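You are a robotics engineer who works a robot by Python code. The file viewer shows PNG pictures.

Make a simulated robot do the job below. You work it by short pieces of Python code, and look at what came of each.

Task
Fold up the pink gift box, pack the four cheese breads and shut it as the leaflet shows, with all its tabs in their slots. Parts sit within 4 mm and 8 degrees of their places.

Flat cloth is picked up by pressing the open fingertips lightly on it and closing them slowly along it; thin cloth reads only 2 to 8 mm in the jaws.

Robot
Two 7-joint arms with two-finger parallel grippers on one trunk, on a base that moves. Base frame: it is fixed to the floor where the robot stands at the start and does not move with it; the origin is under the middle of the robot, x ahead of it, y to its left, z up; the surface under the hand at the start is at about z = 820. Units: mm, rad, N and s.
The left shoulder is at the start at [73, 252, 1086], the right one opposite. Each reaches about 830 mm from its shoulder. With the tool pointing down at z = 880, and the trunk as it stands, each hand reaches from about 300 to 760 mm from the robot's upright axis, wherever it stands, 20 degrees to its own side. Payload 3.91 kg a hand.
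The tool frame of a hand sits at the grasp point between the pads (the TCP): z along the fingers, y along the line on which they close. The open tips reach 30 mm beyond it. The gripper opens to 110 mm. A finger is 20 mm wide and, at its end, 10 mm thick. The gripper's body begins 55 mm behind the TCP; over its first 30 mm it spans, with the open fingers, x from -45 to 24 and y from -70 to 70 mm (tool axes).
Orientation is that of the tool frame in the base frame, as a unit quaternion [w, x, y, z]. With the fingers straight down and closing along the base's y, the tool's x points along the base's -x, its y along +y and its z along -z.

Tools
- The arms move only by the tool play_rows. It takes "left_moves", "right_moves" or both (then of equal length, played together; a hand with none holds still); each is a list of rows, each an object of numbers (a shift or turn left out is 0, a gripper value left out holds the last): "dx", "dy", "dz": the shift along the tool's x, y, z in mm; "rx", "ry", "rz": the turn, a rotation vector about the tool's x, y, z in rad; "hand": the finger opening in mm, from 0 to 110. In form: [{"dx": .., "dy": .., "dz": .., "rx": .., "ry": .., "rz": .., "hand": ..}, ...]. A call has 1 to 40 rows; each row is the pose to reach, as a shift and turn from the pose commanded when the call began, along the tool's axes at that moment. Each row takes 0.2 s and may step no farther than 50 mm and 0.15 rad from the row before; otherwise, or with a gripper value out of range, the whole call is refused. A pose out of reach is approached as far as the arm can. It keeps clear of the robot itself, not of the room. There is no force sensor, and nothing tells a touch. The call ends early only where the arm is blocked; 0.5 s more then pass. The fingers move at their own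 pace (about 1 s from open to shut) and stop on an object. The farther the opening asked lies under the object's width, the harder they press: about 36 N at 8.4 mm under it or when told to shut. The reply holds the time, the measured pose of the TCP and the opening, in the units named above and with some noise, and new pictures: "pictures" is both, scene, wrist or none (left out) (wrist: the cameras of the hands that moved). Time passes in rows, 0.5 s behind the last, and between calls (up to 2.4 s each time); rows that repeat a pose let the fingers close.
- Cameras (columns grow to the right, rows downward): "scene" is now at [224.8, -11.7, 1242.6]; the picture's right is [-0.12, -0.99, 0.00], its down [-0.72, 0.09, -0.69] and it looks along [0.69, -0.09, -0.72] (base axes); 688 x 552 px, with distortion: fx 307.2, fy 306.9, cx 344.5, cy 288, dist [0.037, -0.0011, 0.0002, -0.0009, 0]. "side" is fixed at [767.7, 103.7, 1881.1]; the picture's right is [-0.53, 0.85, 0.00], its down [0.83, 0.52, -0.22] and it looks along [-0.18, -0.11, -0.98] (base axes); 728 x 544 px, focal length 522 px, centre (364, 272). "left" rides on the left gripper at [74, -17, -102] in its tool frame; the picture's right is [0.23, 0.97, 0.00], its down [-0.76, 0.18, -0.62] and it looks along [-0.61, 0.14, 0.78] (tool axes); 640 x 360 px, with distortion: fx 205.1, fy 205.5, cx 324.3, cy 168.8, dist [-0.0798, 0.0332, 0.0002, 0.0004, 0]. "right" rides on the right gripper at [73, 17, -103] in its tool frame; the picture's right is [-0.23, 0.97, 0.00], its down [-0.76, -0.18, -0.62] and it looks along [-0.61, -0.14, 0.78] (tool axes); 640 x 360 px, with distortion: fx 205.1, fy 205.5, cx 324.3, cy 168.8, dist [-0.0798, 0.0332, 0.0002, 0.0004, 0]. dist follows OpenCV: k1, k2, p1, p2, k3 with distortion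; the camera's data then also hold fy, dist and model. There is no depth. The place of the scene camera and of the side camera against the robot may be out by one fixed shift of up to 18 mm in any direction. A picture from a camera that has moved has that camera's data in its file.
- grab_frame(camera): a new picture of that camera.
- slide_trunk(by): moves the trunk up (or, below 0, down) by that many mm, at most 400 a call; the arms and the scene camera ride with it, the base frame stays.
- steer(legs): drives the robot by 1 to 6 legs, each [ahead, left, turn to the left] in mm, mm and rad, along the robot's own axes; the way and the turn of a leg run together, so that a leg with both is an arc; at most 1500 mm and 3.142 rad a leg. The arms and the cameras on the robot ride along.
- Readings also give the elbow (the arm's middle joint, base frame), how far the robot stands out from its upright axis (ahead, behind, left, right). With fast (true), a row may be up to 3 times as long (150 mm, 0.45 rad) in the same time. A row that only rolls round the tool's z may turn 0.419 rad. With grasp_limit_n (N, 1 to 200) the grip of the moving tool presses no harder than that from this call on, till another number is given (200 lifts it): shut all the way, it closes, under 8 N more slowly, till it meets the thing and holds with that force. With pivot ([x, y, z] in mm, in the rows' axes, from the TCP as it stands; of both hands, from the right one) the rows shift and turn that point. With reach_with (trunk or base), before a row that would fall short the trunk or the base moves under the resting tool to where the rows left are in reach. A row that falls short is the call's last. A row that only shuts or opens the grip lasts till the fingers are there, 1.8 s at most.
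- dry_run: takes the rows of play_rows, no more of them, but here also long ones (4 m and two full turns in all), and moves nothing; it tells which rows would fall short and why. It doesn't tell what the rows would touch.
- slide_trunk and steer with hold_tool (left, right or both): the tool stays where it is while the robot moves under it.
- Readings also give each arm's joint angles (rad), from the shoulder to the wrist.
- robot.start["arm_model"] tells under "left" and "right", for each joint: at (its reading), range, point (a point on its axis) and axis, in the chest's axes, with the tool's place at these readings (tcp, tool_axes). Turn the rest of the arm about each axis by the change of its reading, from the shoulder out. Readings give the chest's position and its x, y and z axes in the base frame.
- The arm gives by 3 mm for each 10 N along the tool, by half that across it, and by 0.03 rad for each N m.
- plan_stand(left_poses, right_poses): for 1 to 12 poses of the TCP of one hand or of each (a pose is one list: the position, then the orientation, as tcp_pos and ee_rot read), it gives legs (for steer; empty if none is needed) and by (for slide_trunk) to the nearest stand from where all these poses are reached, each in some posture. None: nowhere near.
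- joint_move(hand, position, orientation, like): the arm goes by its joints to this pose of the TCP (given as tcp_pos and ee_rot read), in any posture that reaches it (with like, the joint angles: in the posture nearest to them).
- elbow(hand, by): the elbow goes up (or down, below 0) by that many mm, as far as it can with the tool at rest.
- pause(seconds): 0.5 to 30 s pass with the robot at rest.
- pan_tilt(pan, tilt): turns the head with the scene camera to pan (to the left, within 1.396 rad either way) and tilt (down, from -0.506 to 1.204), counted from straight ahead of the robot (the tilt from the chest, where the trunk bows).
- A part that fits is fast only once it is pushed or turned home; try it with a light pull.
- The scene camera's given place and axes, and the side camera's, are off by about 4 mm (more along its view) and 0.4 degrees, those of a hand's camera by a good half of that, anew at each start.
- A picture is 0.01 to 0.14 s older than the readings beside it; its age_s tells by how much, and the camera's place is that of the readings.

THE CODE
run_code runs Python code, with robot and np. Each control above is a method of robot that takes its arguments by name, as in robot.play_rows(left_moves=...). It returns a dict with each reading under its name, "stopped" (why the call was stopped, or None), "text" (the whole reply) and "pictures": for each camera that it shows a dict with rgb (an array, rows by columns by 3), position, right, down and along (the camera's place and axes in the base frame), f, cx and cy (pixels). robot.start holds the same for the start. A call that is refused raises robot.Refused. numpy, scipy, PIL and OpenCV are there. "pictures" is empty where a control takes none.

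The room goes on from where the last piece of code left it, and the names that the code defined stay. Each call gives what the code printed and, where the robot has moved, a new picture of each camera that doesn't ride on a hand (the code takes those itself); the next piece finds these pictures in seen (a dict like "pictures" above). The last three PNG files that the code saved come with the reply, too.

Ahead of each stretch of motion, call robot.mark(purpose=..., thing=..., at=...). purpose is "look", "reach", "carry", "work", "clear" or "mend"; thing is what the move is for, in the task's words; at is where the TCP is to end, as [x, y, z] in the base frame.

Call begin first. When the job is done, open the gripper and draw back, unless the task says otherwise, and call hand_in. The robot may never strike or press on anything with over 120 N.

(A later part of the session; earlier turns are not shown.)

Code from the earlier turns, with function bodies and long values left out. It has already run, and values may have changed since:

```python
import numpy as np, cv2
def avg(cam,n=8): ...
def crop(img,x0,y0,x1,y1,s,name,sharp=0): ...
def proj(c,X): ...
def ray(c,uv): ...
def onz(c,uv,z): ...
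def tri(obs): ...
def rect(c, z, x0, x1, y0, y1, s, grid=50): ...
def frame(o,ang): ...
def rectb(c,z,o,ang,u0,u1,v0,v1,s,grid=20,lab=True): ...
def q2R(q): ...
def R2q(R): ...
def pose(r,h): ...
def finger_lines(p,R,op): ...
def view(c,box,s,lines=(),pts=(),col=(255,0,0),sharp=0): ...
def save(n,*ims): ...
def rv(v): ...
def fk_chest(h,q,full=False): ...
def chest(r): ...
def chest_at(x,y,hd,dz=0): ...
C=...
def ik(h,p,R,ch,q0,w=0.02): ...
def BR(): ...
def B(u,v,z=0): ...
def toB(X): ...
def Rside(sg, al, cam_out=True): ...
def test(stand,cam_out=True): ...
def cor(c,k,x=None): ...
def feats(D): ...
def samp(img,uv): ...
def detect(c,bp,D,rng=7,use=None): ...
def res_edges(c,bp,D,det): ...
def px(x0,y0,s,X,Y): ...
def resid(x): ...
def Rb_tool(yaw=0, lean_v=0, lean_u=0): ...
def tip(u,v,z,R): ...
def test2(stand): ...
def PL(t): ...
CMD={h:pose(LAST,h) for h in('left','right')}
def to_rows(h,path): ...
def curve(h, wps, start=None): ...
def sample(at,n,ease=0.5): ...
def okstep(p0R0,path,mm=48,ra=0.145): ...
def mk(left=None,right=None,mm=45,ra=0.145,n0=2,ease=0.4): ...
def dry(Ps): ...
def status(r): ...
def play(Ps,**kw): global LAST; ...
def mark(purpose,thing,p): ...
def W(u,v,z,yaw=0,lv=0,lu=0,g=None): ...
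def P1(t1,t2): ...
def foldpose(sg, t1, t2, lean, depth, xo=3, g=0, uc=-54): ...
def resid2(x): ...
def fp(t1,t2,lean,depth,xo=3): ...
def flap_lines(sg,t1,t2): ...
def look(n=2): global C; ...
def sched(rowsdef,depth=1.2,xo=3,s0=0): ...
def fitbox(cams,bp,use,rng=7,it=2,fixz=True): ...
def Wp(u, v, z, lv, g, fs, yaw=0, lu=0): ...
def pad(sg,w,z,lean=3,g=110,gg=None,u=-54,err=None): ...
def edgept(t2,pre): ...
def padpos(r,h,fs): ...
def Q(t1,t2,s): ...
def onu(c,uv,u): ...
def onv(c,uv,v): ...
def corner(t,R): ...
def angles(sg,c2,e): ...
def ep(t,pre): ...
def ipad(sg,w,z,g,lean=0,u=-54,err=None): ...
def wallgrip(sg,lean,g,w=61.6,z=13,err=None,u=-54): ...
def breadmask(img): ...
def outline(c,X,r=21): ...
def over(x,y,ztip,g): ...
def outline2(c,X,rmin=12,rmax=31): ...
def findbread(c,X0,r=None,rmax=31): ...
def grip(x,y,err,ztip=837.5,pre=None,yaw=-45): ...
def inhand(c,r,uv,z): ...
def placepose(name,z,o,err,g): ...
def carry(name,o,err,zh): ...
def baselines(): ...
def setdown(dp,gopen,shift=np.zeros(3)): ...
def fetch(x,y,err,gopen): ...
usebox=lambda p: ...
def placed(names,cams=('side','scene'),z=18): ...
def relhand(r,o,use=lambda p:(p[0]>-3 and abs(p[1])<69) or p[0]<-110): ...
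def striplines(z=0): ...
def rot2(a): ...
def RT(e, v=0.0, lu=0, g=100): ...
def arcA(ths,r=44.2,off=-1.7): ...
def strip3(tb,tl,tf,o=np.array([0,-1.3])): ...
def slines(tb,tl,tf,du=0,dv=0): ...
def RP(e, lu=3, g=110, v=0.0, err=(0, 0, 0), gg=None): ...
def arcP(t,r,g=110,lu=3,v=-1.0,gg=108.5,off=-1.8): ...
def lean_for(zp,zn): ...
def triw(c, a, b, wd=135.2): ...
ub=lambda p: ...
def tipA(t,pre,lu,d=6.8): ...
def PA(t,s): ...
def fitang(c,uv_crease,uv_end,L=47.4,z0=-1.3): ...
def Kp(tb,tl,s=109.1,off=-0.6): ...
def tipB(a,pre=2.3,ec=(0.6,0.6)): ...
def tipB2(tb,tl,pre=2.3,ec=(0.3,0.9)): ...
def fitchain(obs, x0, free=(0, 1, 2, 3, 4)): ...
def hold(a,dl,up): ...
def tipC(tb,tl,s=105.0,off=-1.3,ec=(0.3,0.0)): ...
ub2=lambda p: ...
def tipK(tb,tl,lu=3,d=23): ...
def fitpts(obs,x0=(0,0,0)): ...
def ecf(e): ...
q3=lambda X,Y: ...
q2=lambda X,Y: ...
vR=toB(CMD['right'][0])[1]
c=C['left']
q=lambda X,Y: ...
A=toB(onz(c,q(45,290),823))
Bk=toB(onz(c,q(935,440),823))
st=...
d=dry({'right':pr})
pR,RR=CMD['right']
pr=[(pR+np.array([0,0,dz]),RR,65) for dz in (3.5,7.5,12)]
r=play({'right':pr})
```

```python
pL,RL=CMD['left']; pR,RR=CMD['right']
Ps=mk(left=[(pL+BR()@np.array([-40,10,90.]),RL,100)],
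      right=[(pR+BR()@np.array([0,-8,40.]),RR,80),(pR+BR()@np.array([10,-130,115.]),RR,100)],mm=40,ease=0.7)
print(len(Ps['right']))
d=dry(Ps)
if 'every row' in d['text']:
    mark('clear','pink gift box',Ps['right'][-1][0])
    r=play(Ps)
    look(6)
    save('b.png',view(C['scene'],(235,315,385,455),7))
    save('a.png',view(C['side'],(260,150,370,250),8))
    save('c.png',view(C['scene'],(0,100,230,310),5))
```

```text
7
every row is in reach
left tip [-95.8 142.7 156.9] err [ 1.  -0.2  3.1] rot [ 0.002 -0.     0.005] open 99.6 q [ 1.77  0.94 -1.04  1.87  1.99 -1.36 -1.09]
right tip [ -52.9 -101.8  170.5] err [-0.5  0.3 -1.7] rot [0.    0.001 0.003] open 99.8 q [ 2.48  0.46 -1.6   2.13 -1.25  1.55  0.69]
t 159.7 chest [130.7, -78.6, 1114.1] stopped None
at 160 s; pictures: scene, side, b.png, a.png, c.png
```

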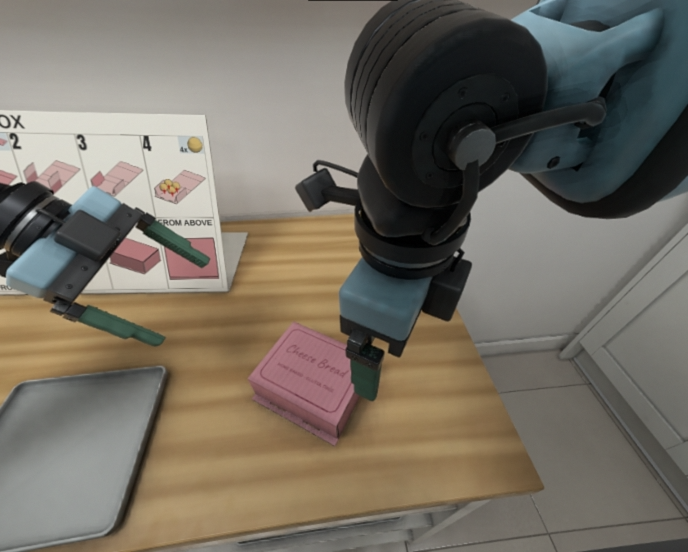

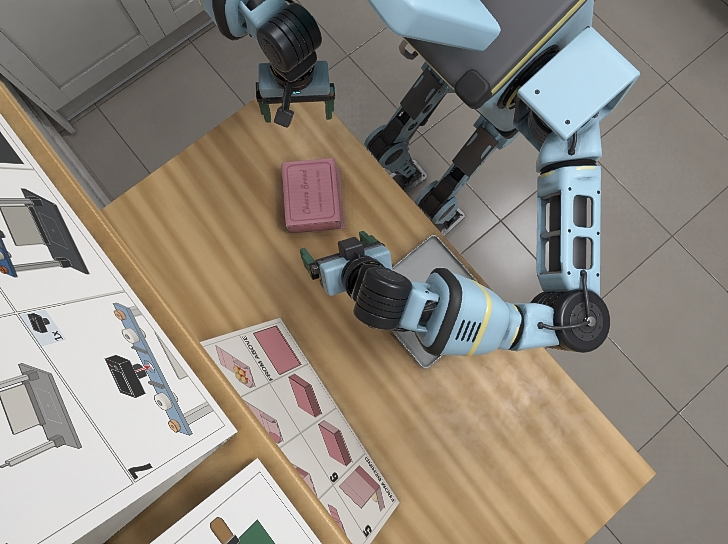

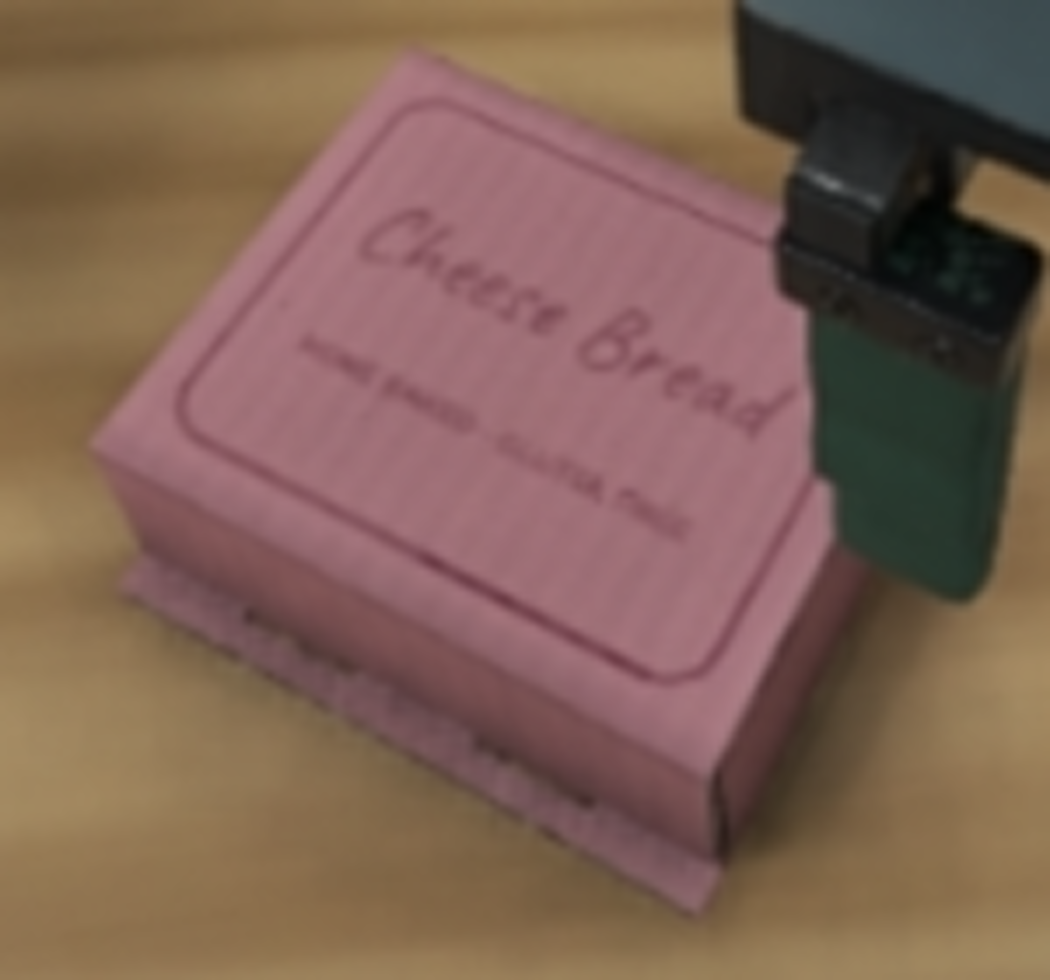

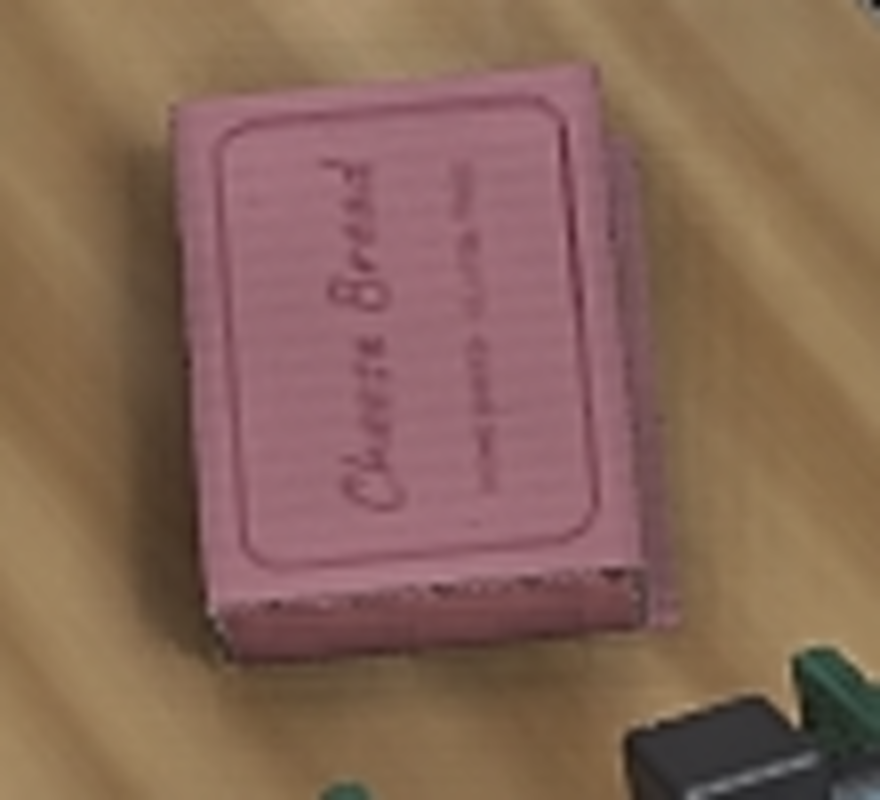

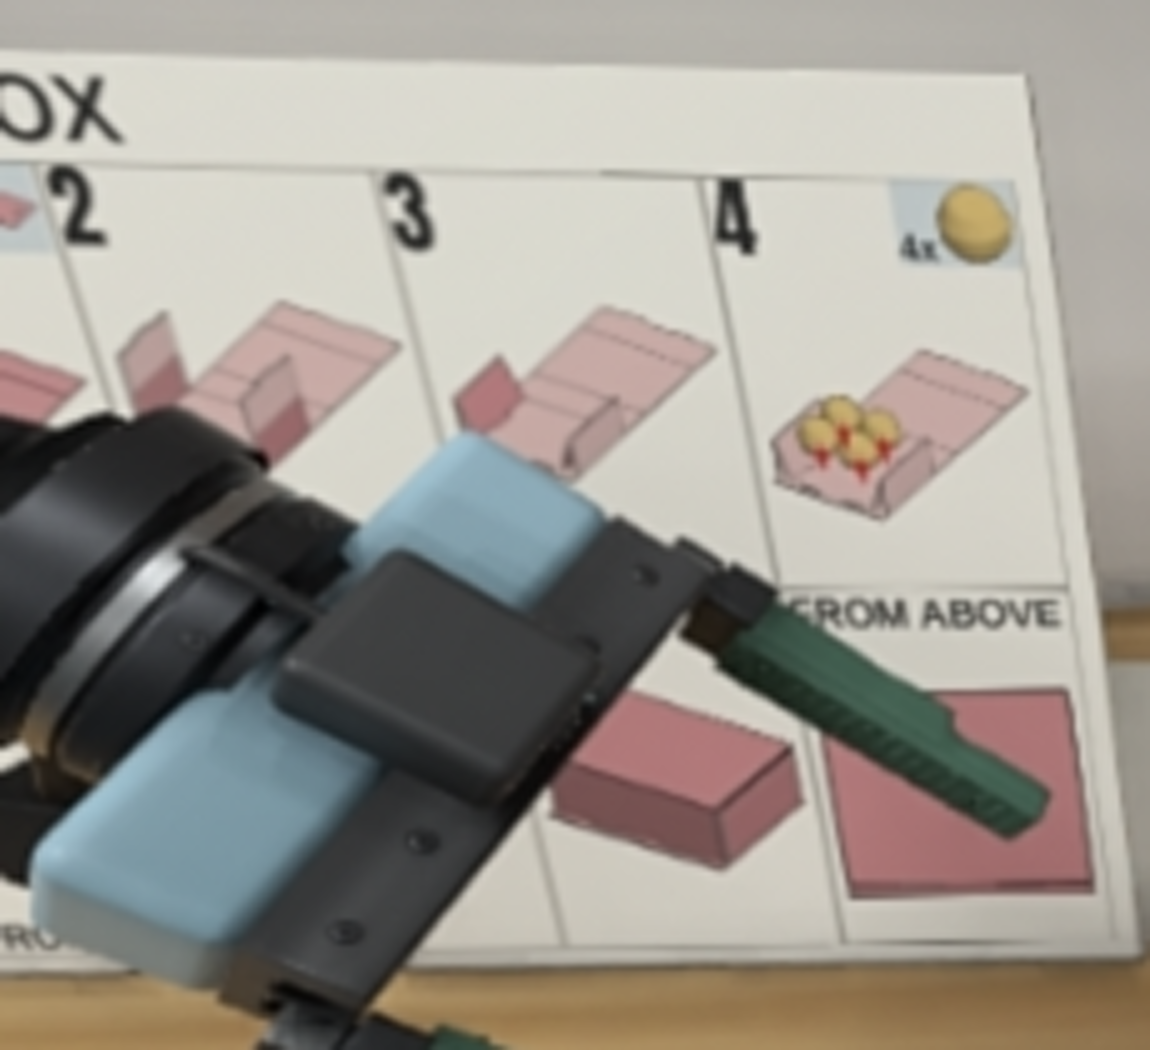

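```python
before={k:C[k] for k in C}
robot.pause(seconds=4)
look(6)
def shift(a,b,box):
    x0,y0,x1,y1=box
    A=cv2.cvtColor(a['rgb'][y0:y1,x0:x1],cv2.COLOR_RGB2GRAY).astype(np.float32); Bq=cv2.cvtColor(b['rgb'][y0:y1,x0:x1],cv2.COLOR_RGB2GRAY).astype(np.float32)
    M=np.eye(2,3,dtype=np.float32); cv2.findTransformECC(A,Bq,M,cv2.MOTION_TRANSLATION); return np.round(M[:,2],2)
print('scene lid front',shift(before['scene'],C['scene'],(262,370,335,425)),'lip',shift(before['scene'],C['scene'],(315,428,345,450)))
c=C['left']; P=proj(c,np.array([B(-117,68,0),B(0,68,0),B(-108,68,48),B(0,68,48)])); print(np.round(P))
x0,y0=(P.min(0)-[15,12]).astype(int); x1,y1=(P.max(0)+[15,40]).astype(int); y0=max(y0,0)
print('left',shift(before['left'],C['left'],(x0,y0,x1,y1)))
save('c.png',view(C['left'],(x0,y0,x1,y1),10,sharp=0.8))
save('b.png',view(C['scene'],(240,365,350,450),12,sharp=0.6))
```

```text
scene lid front [ 0.03 -0.02] lip [ 0.04 -0.03]
[[276.  27.]
 [358.  53.]
 [283.  64.]
 [361.  83.]]
left [-0.01  0.14]
at 164 s; pictures: scene, side, c.png, b.png
```

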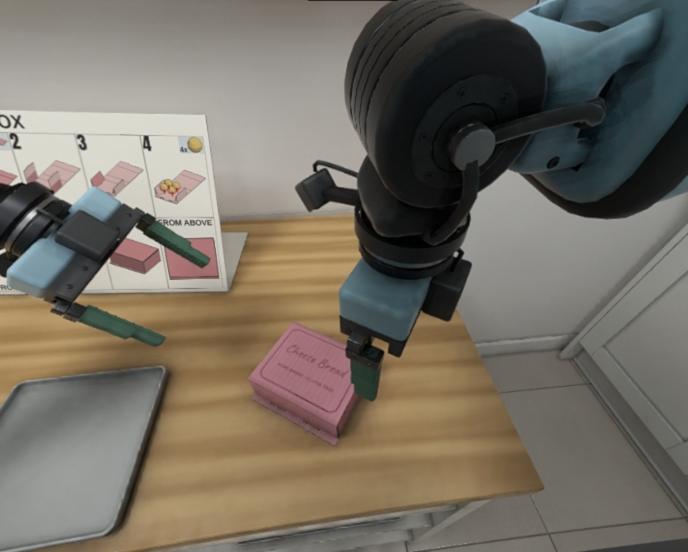

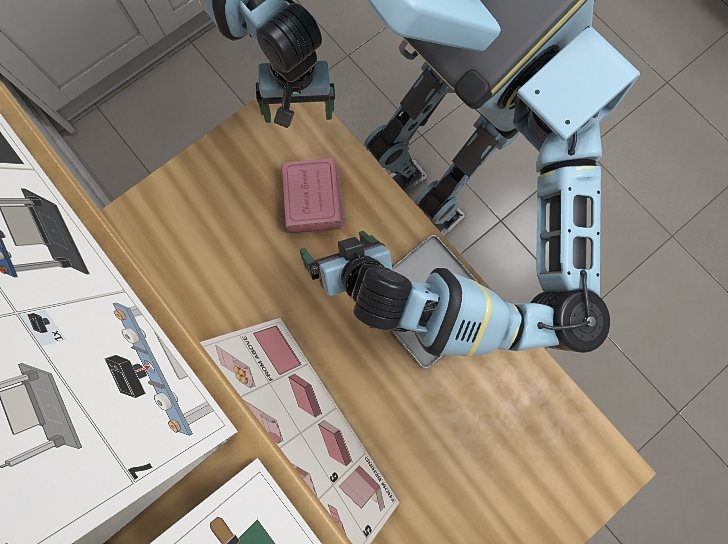

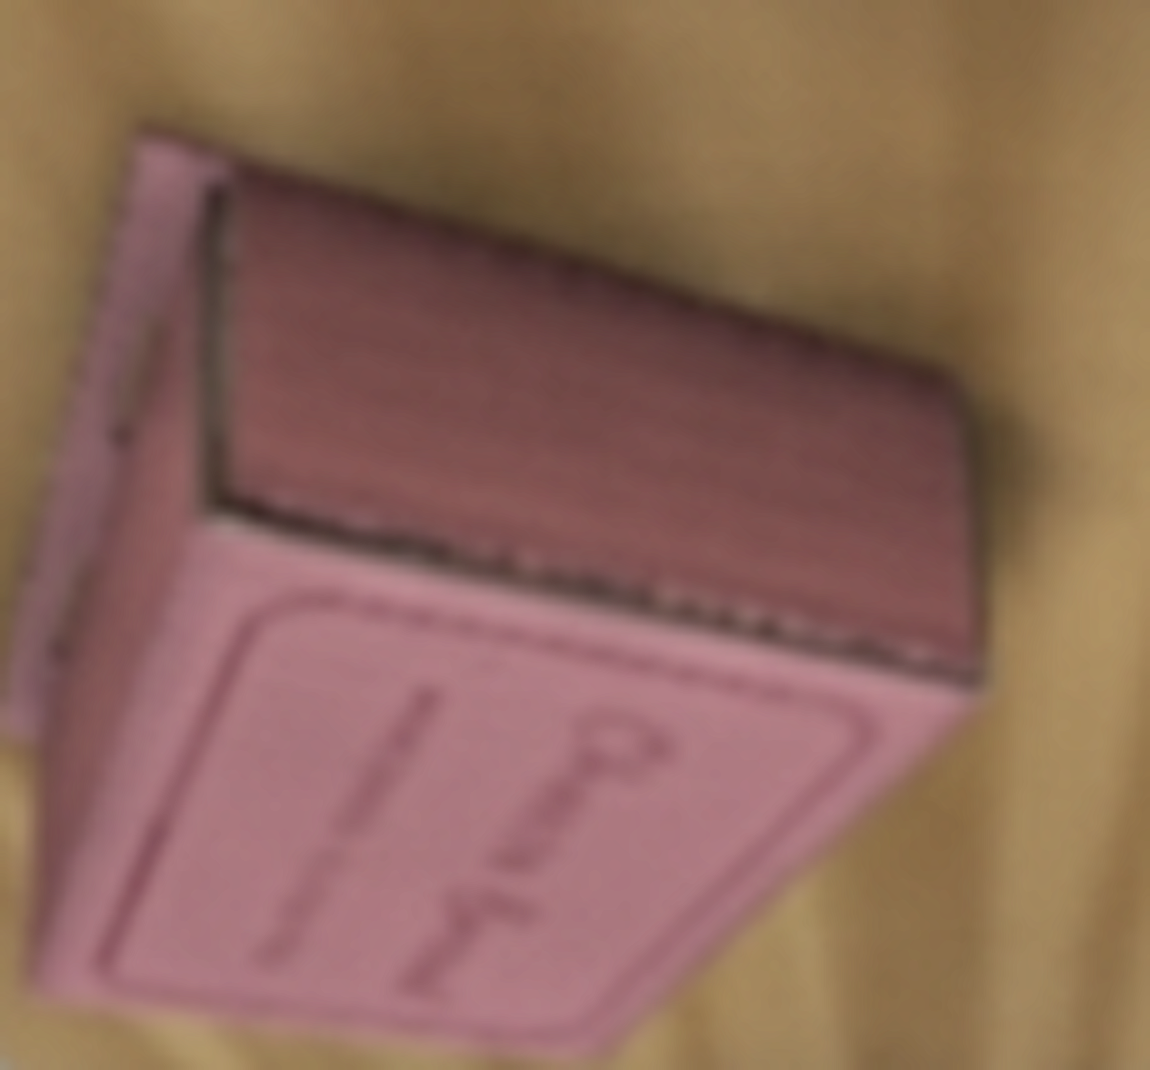

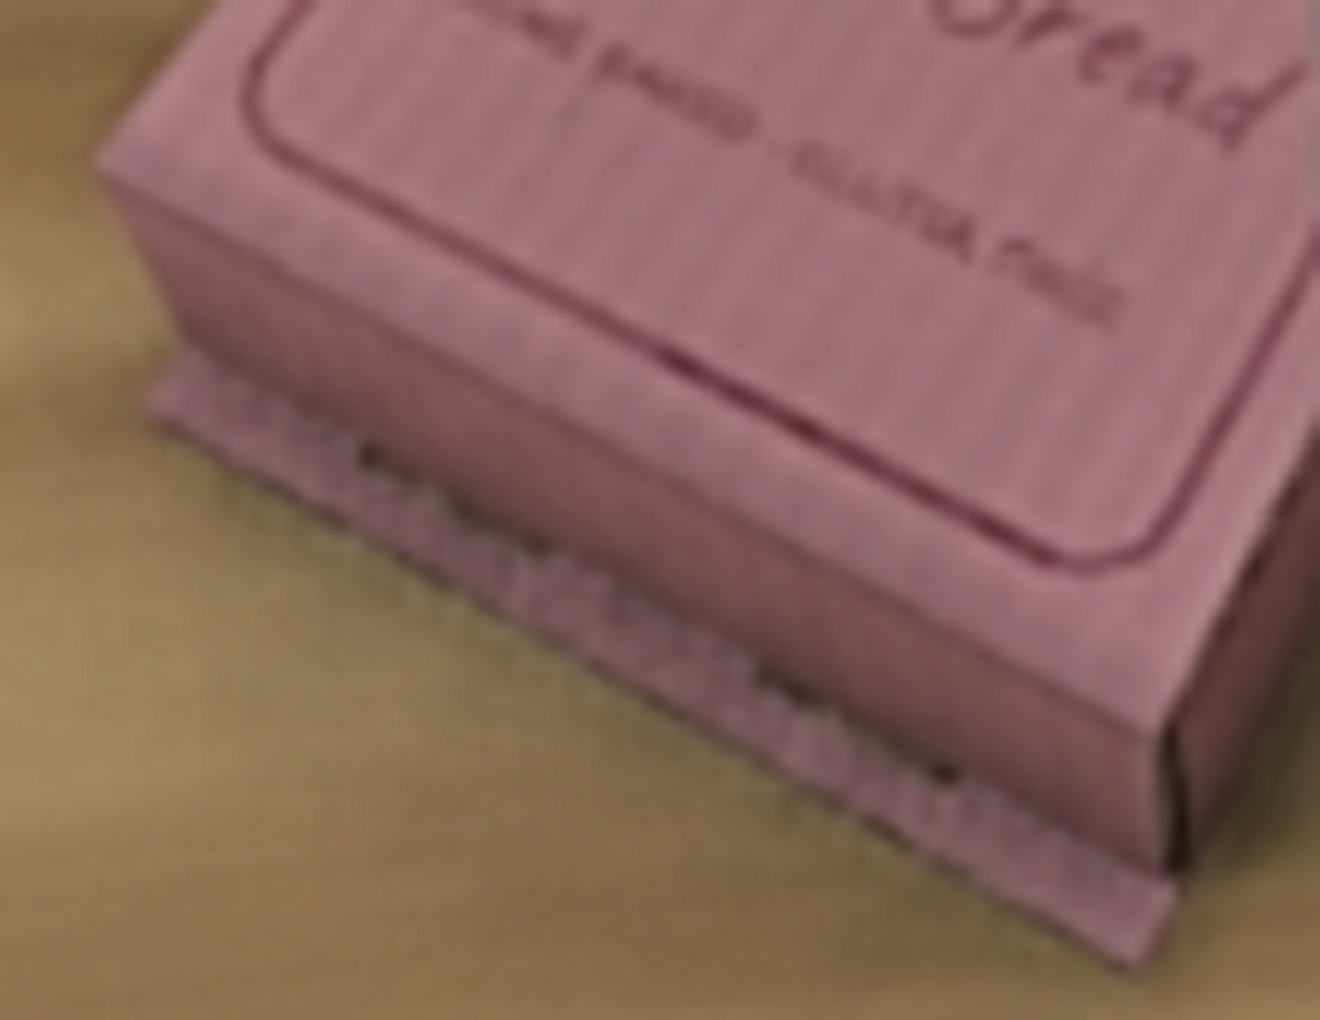

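Request:
hand_in()

```text
Handed in.
```

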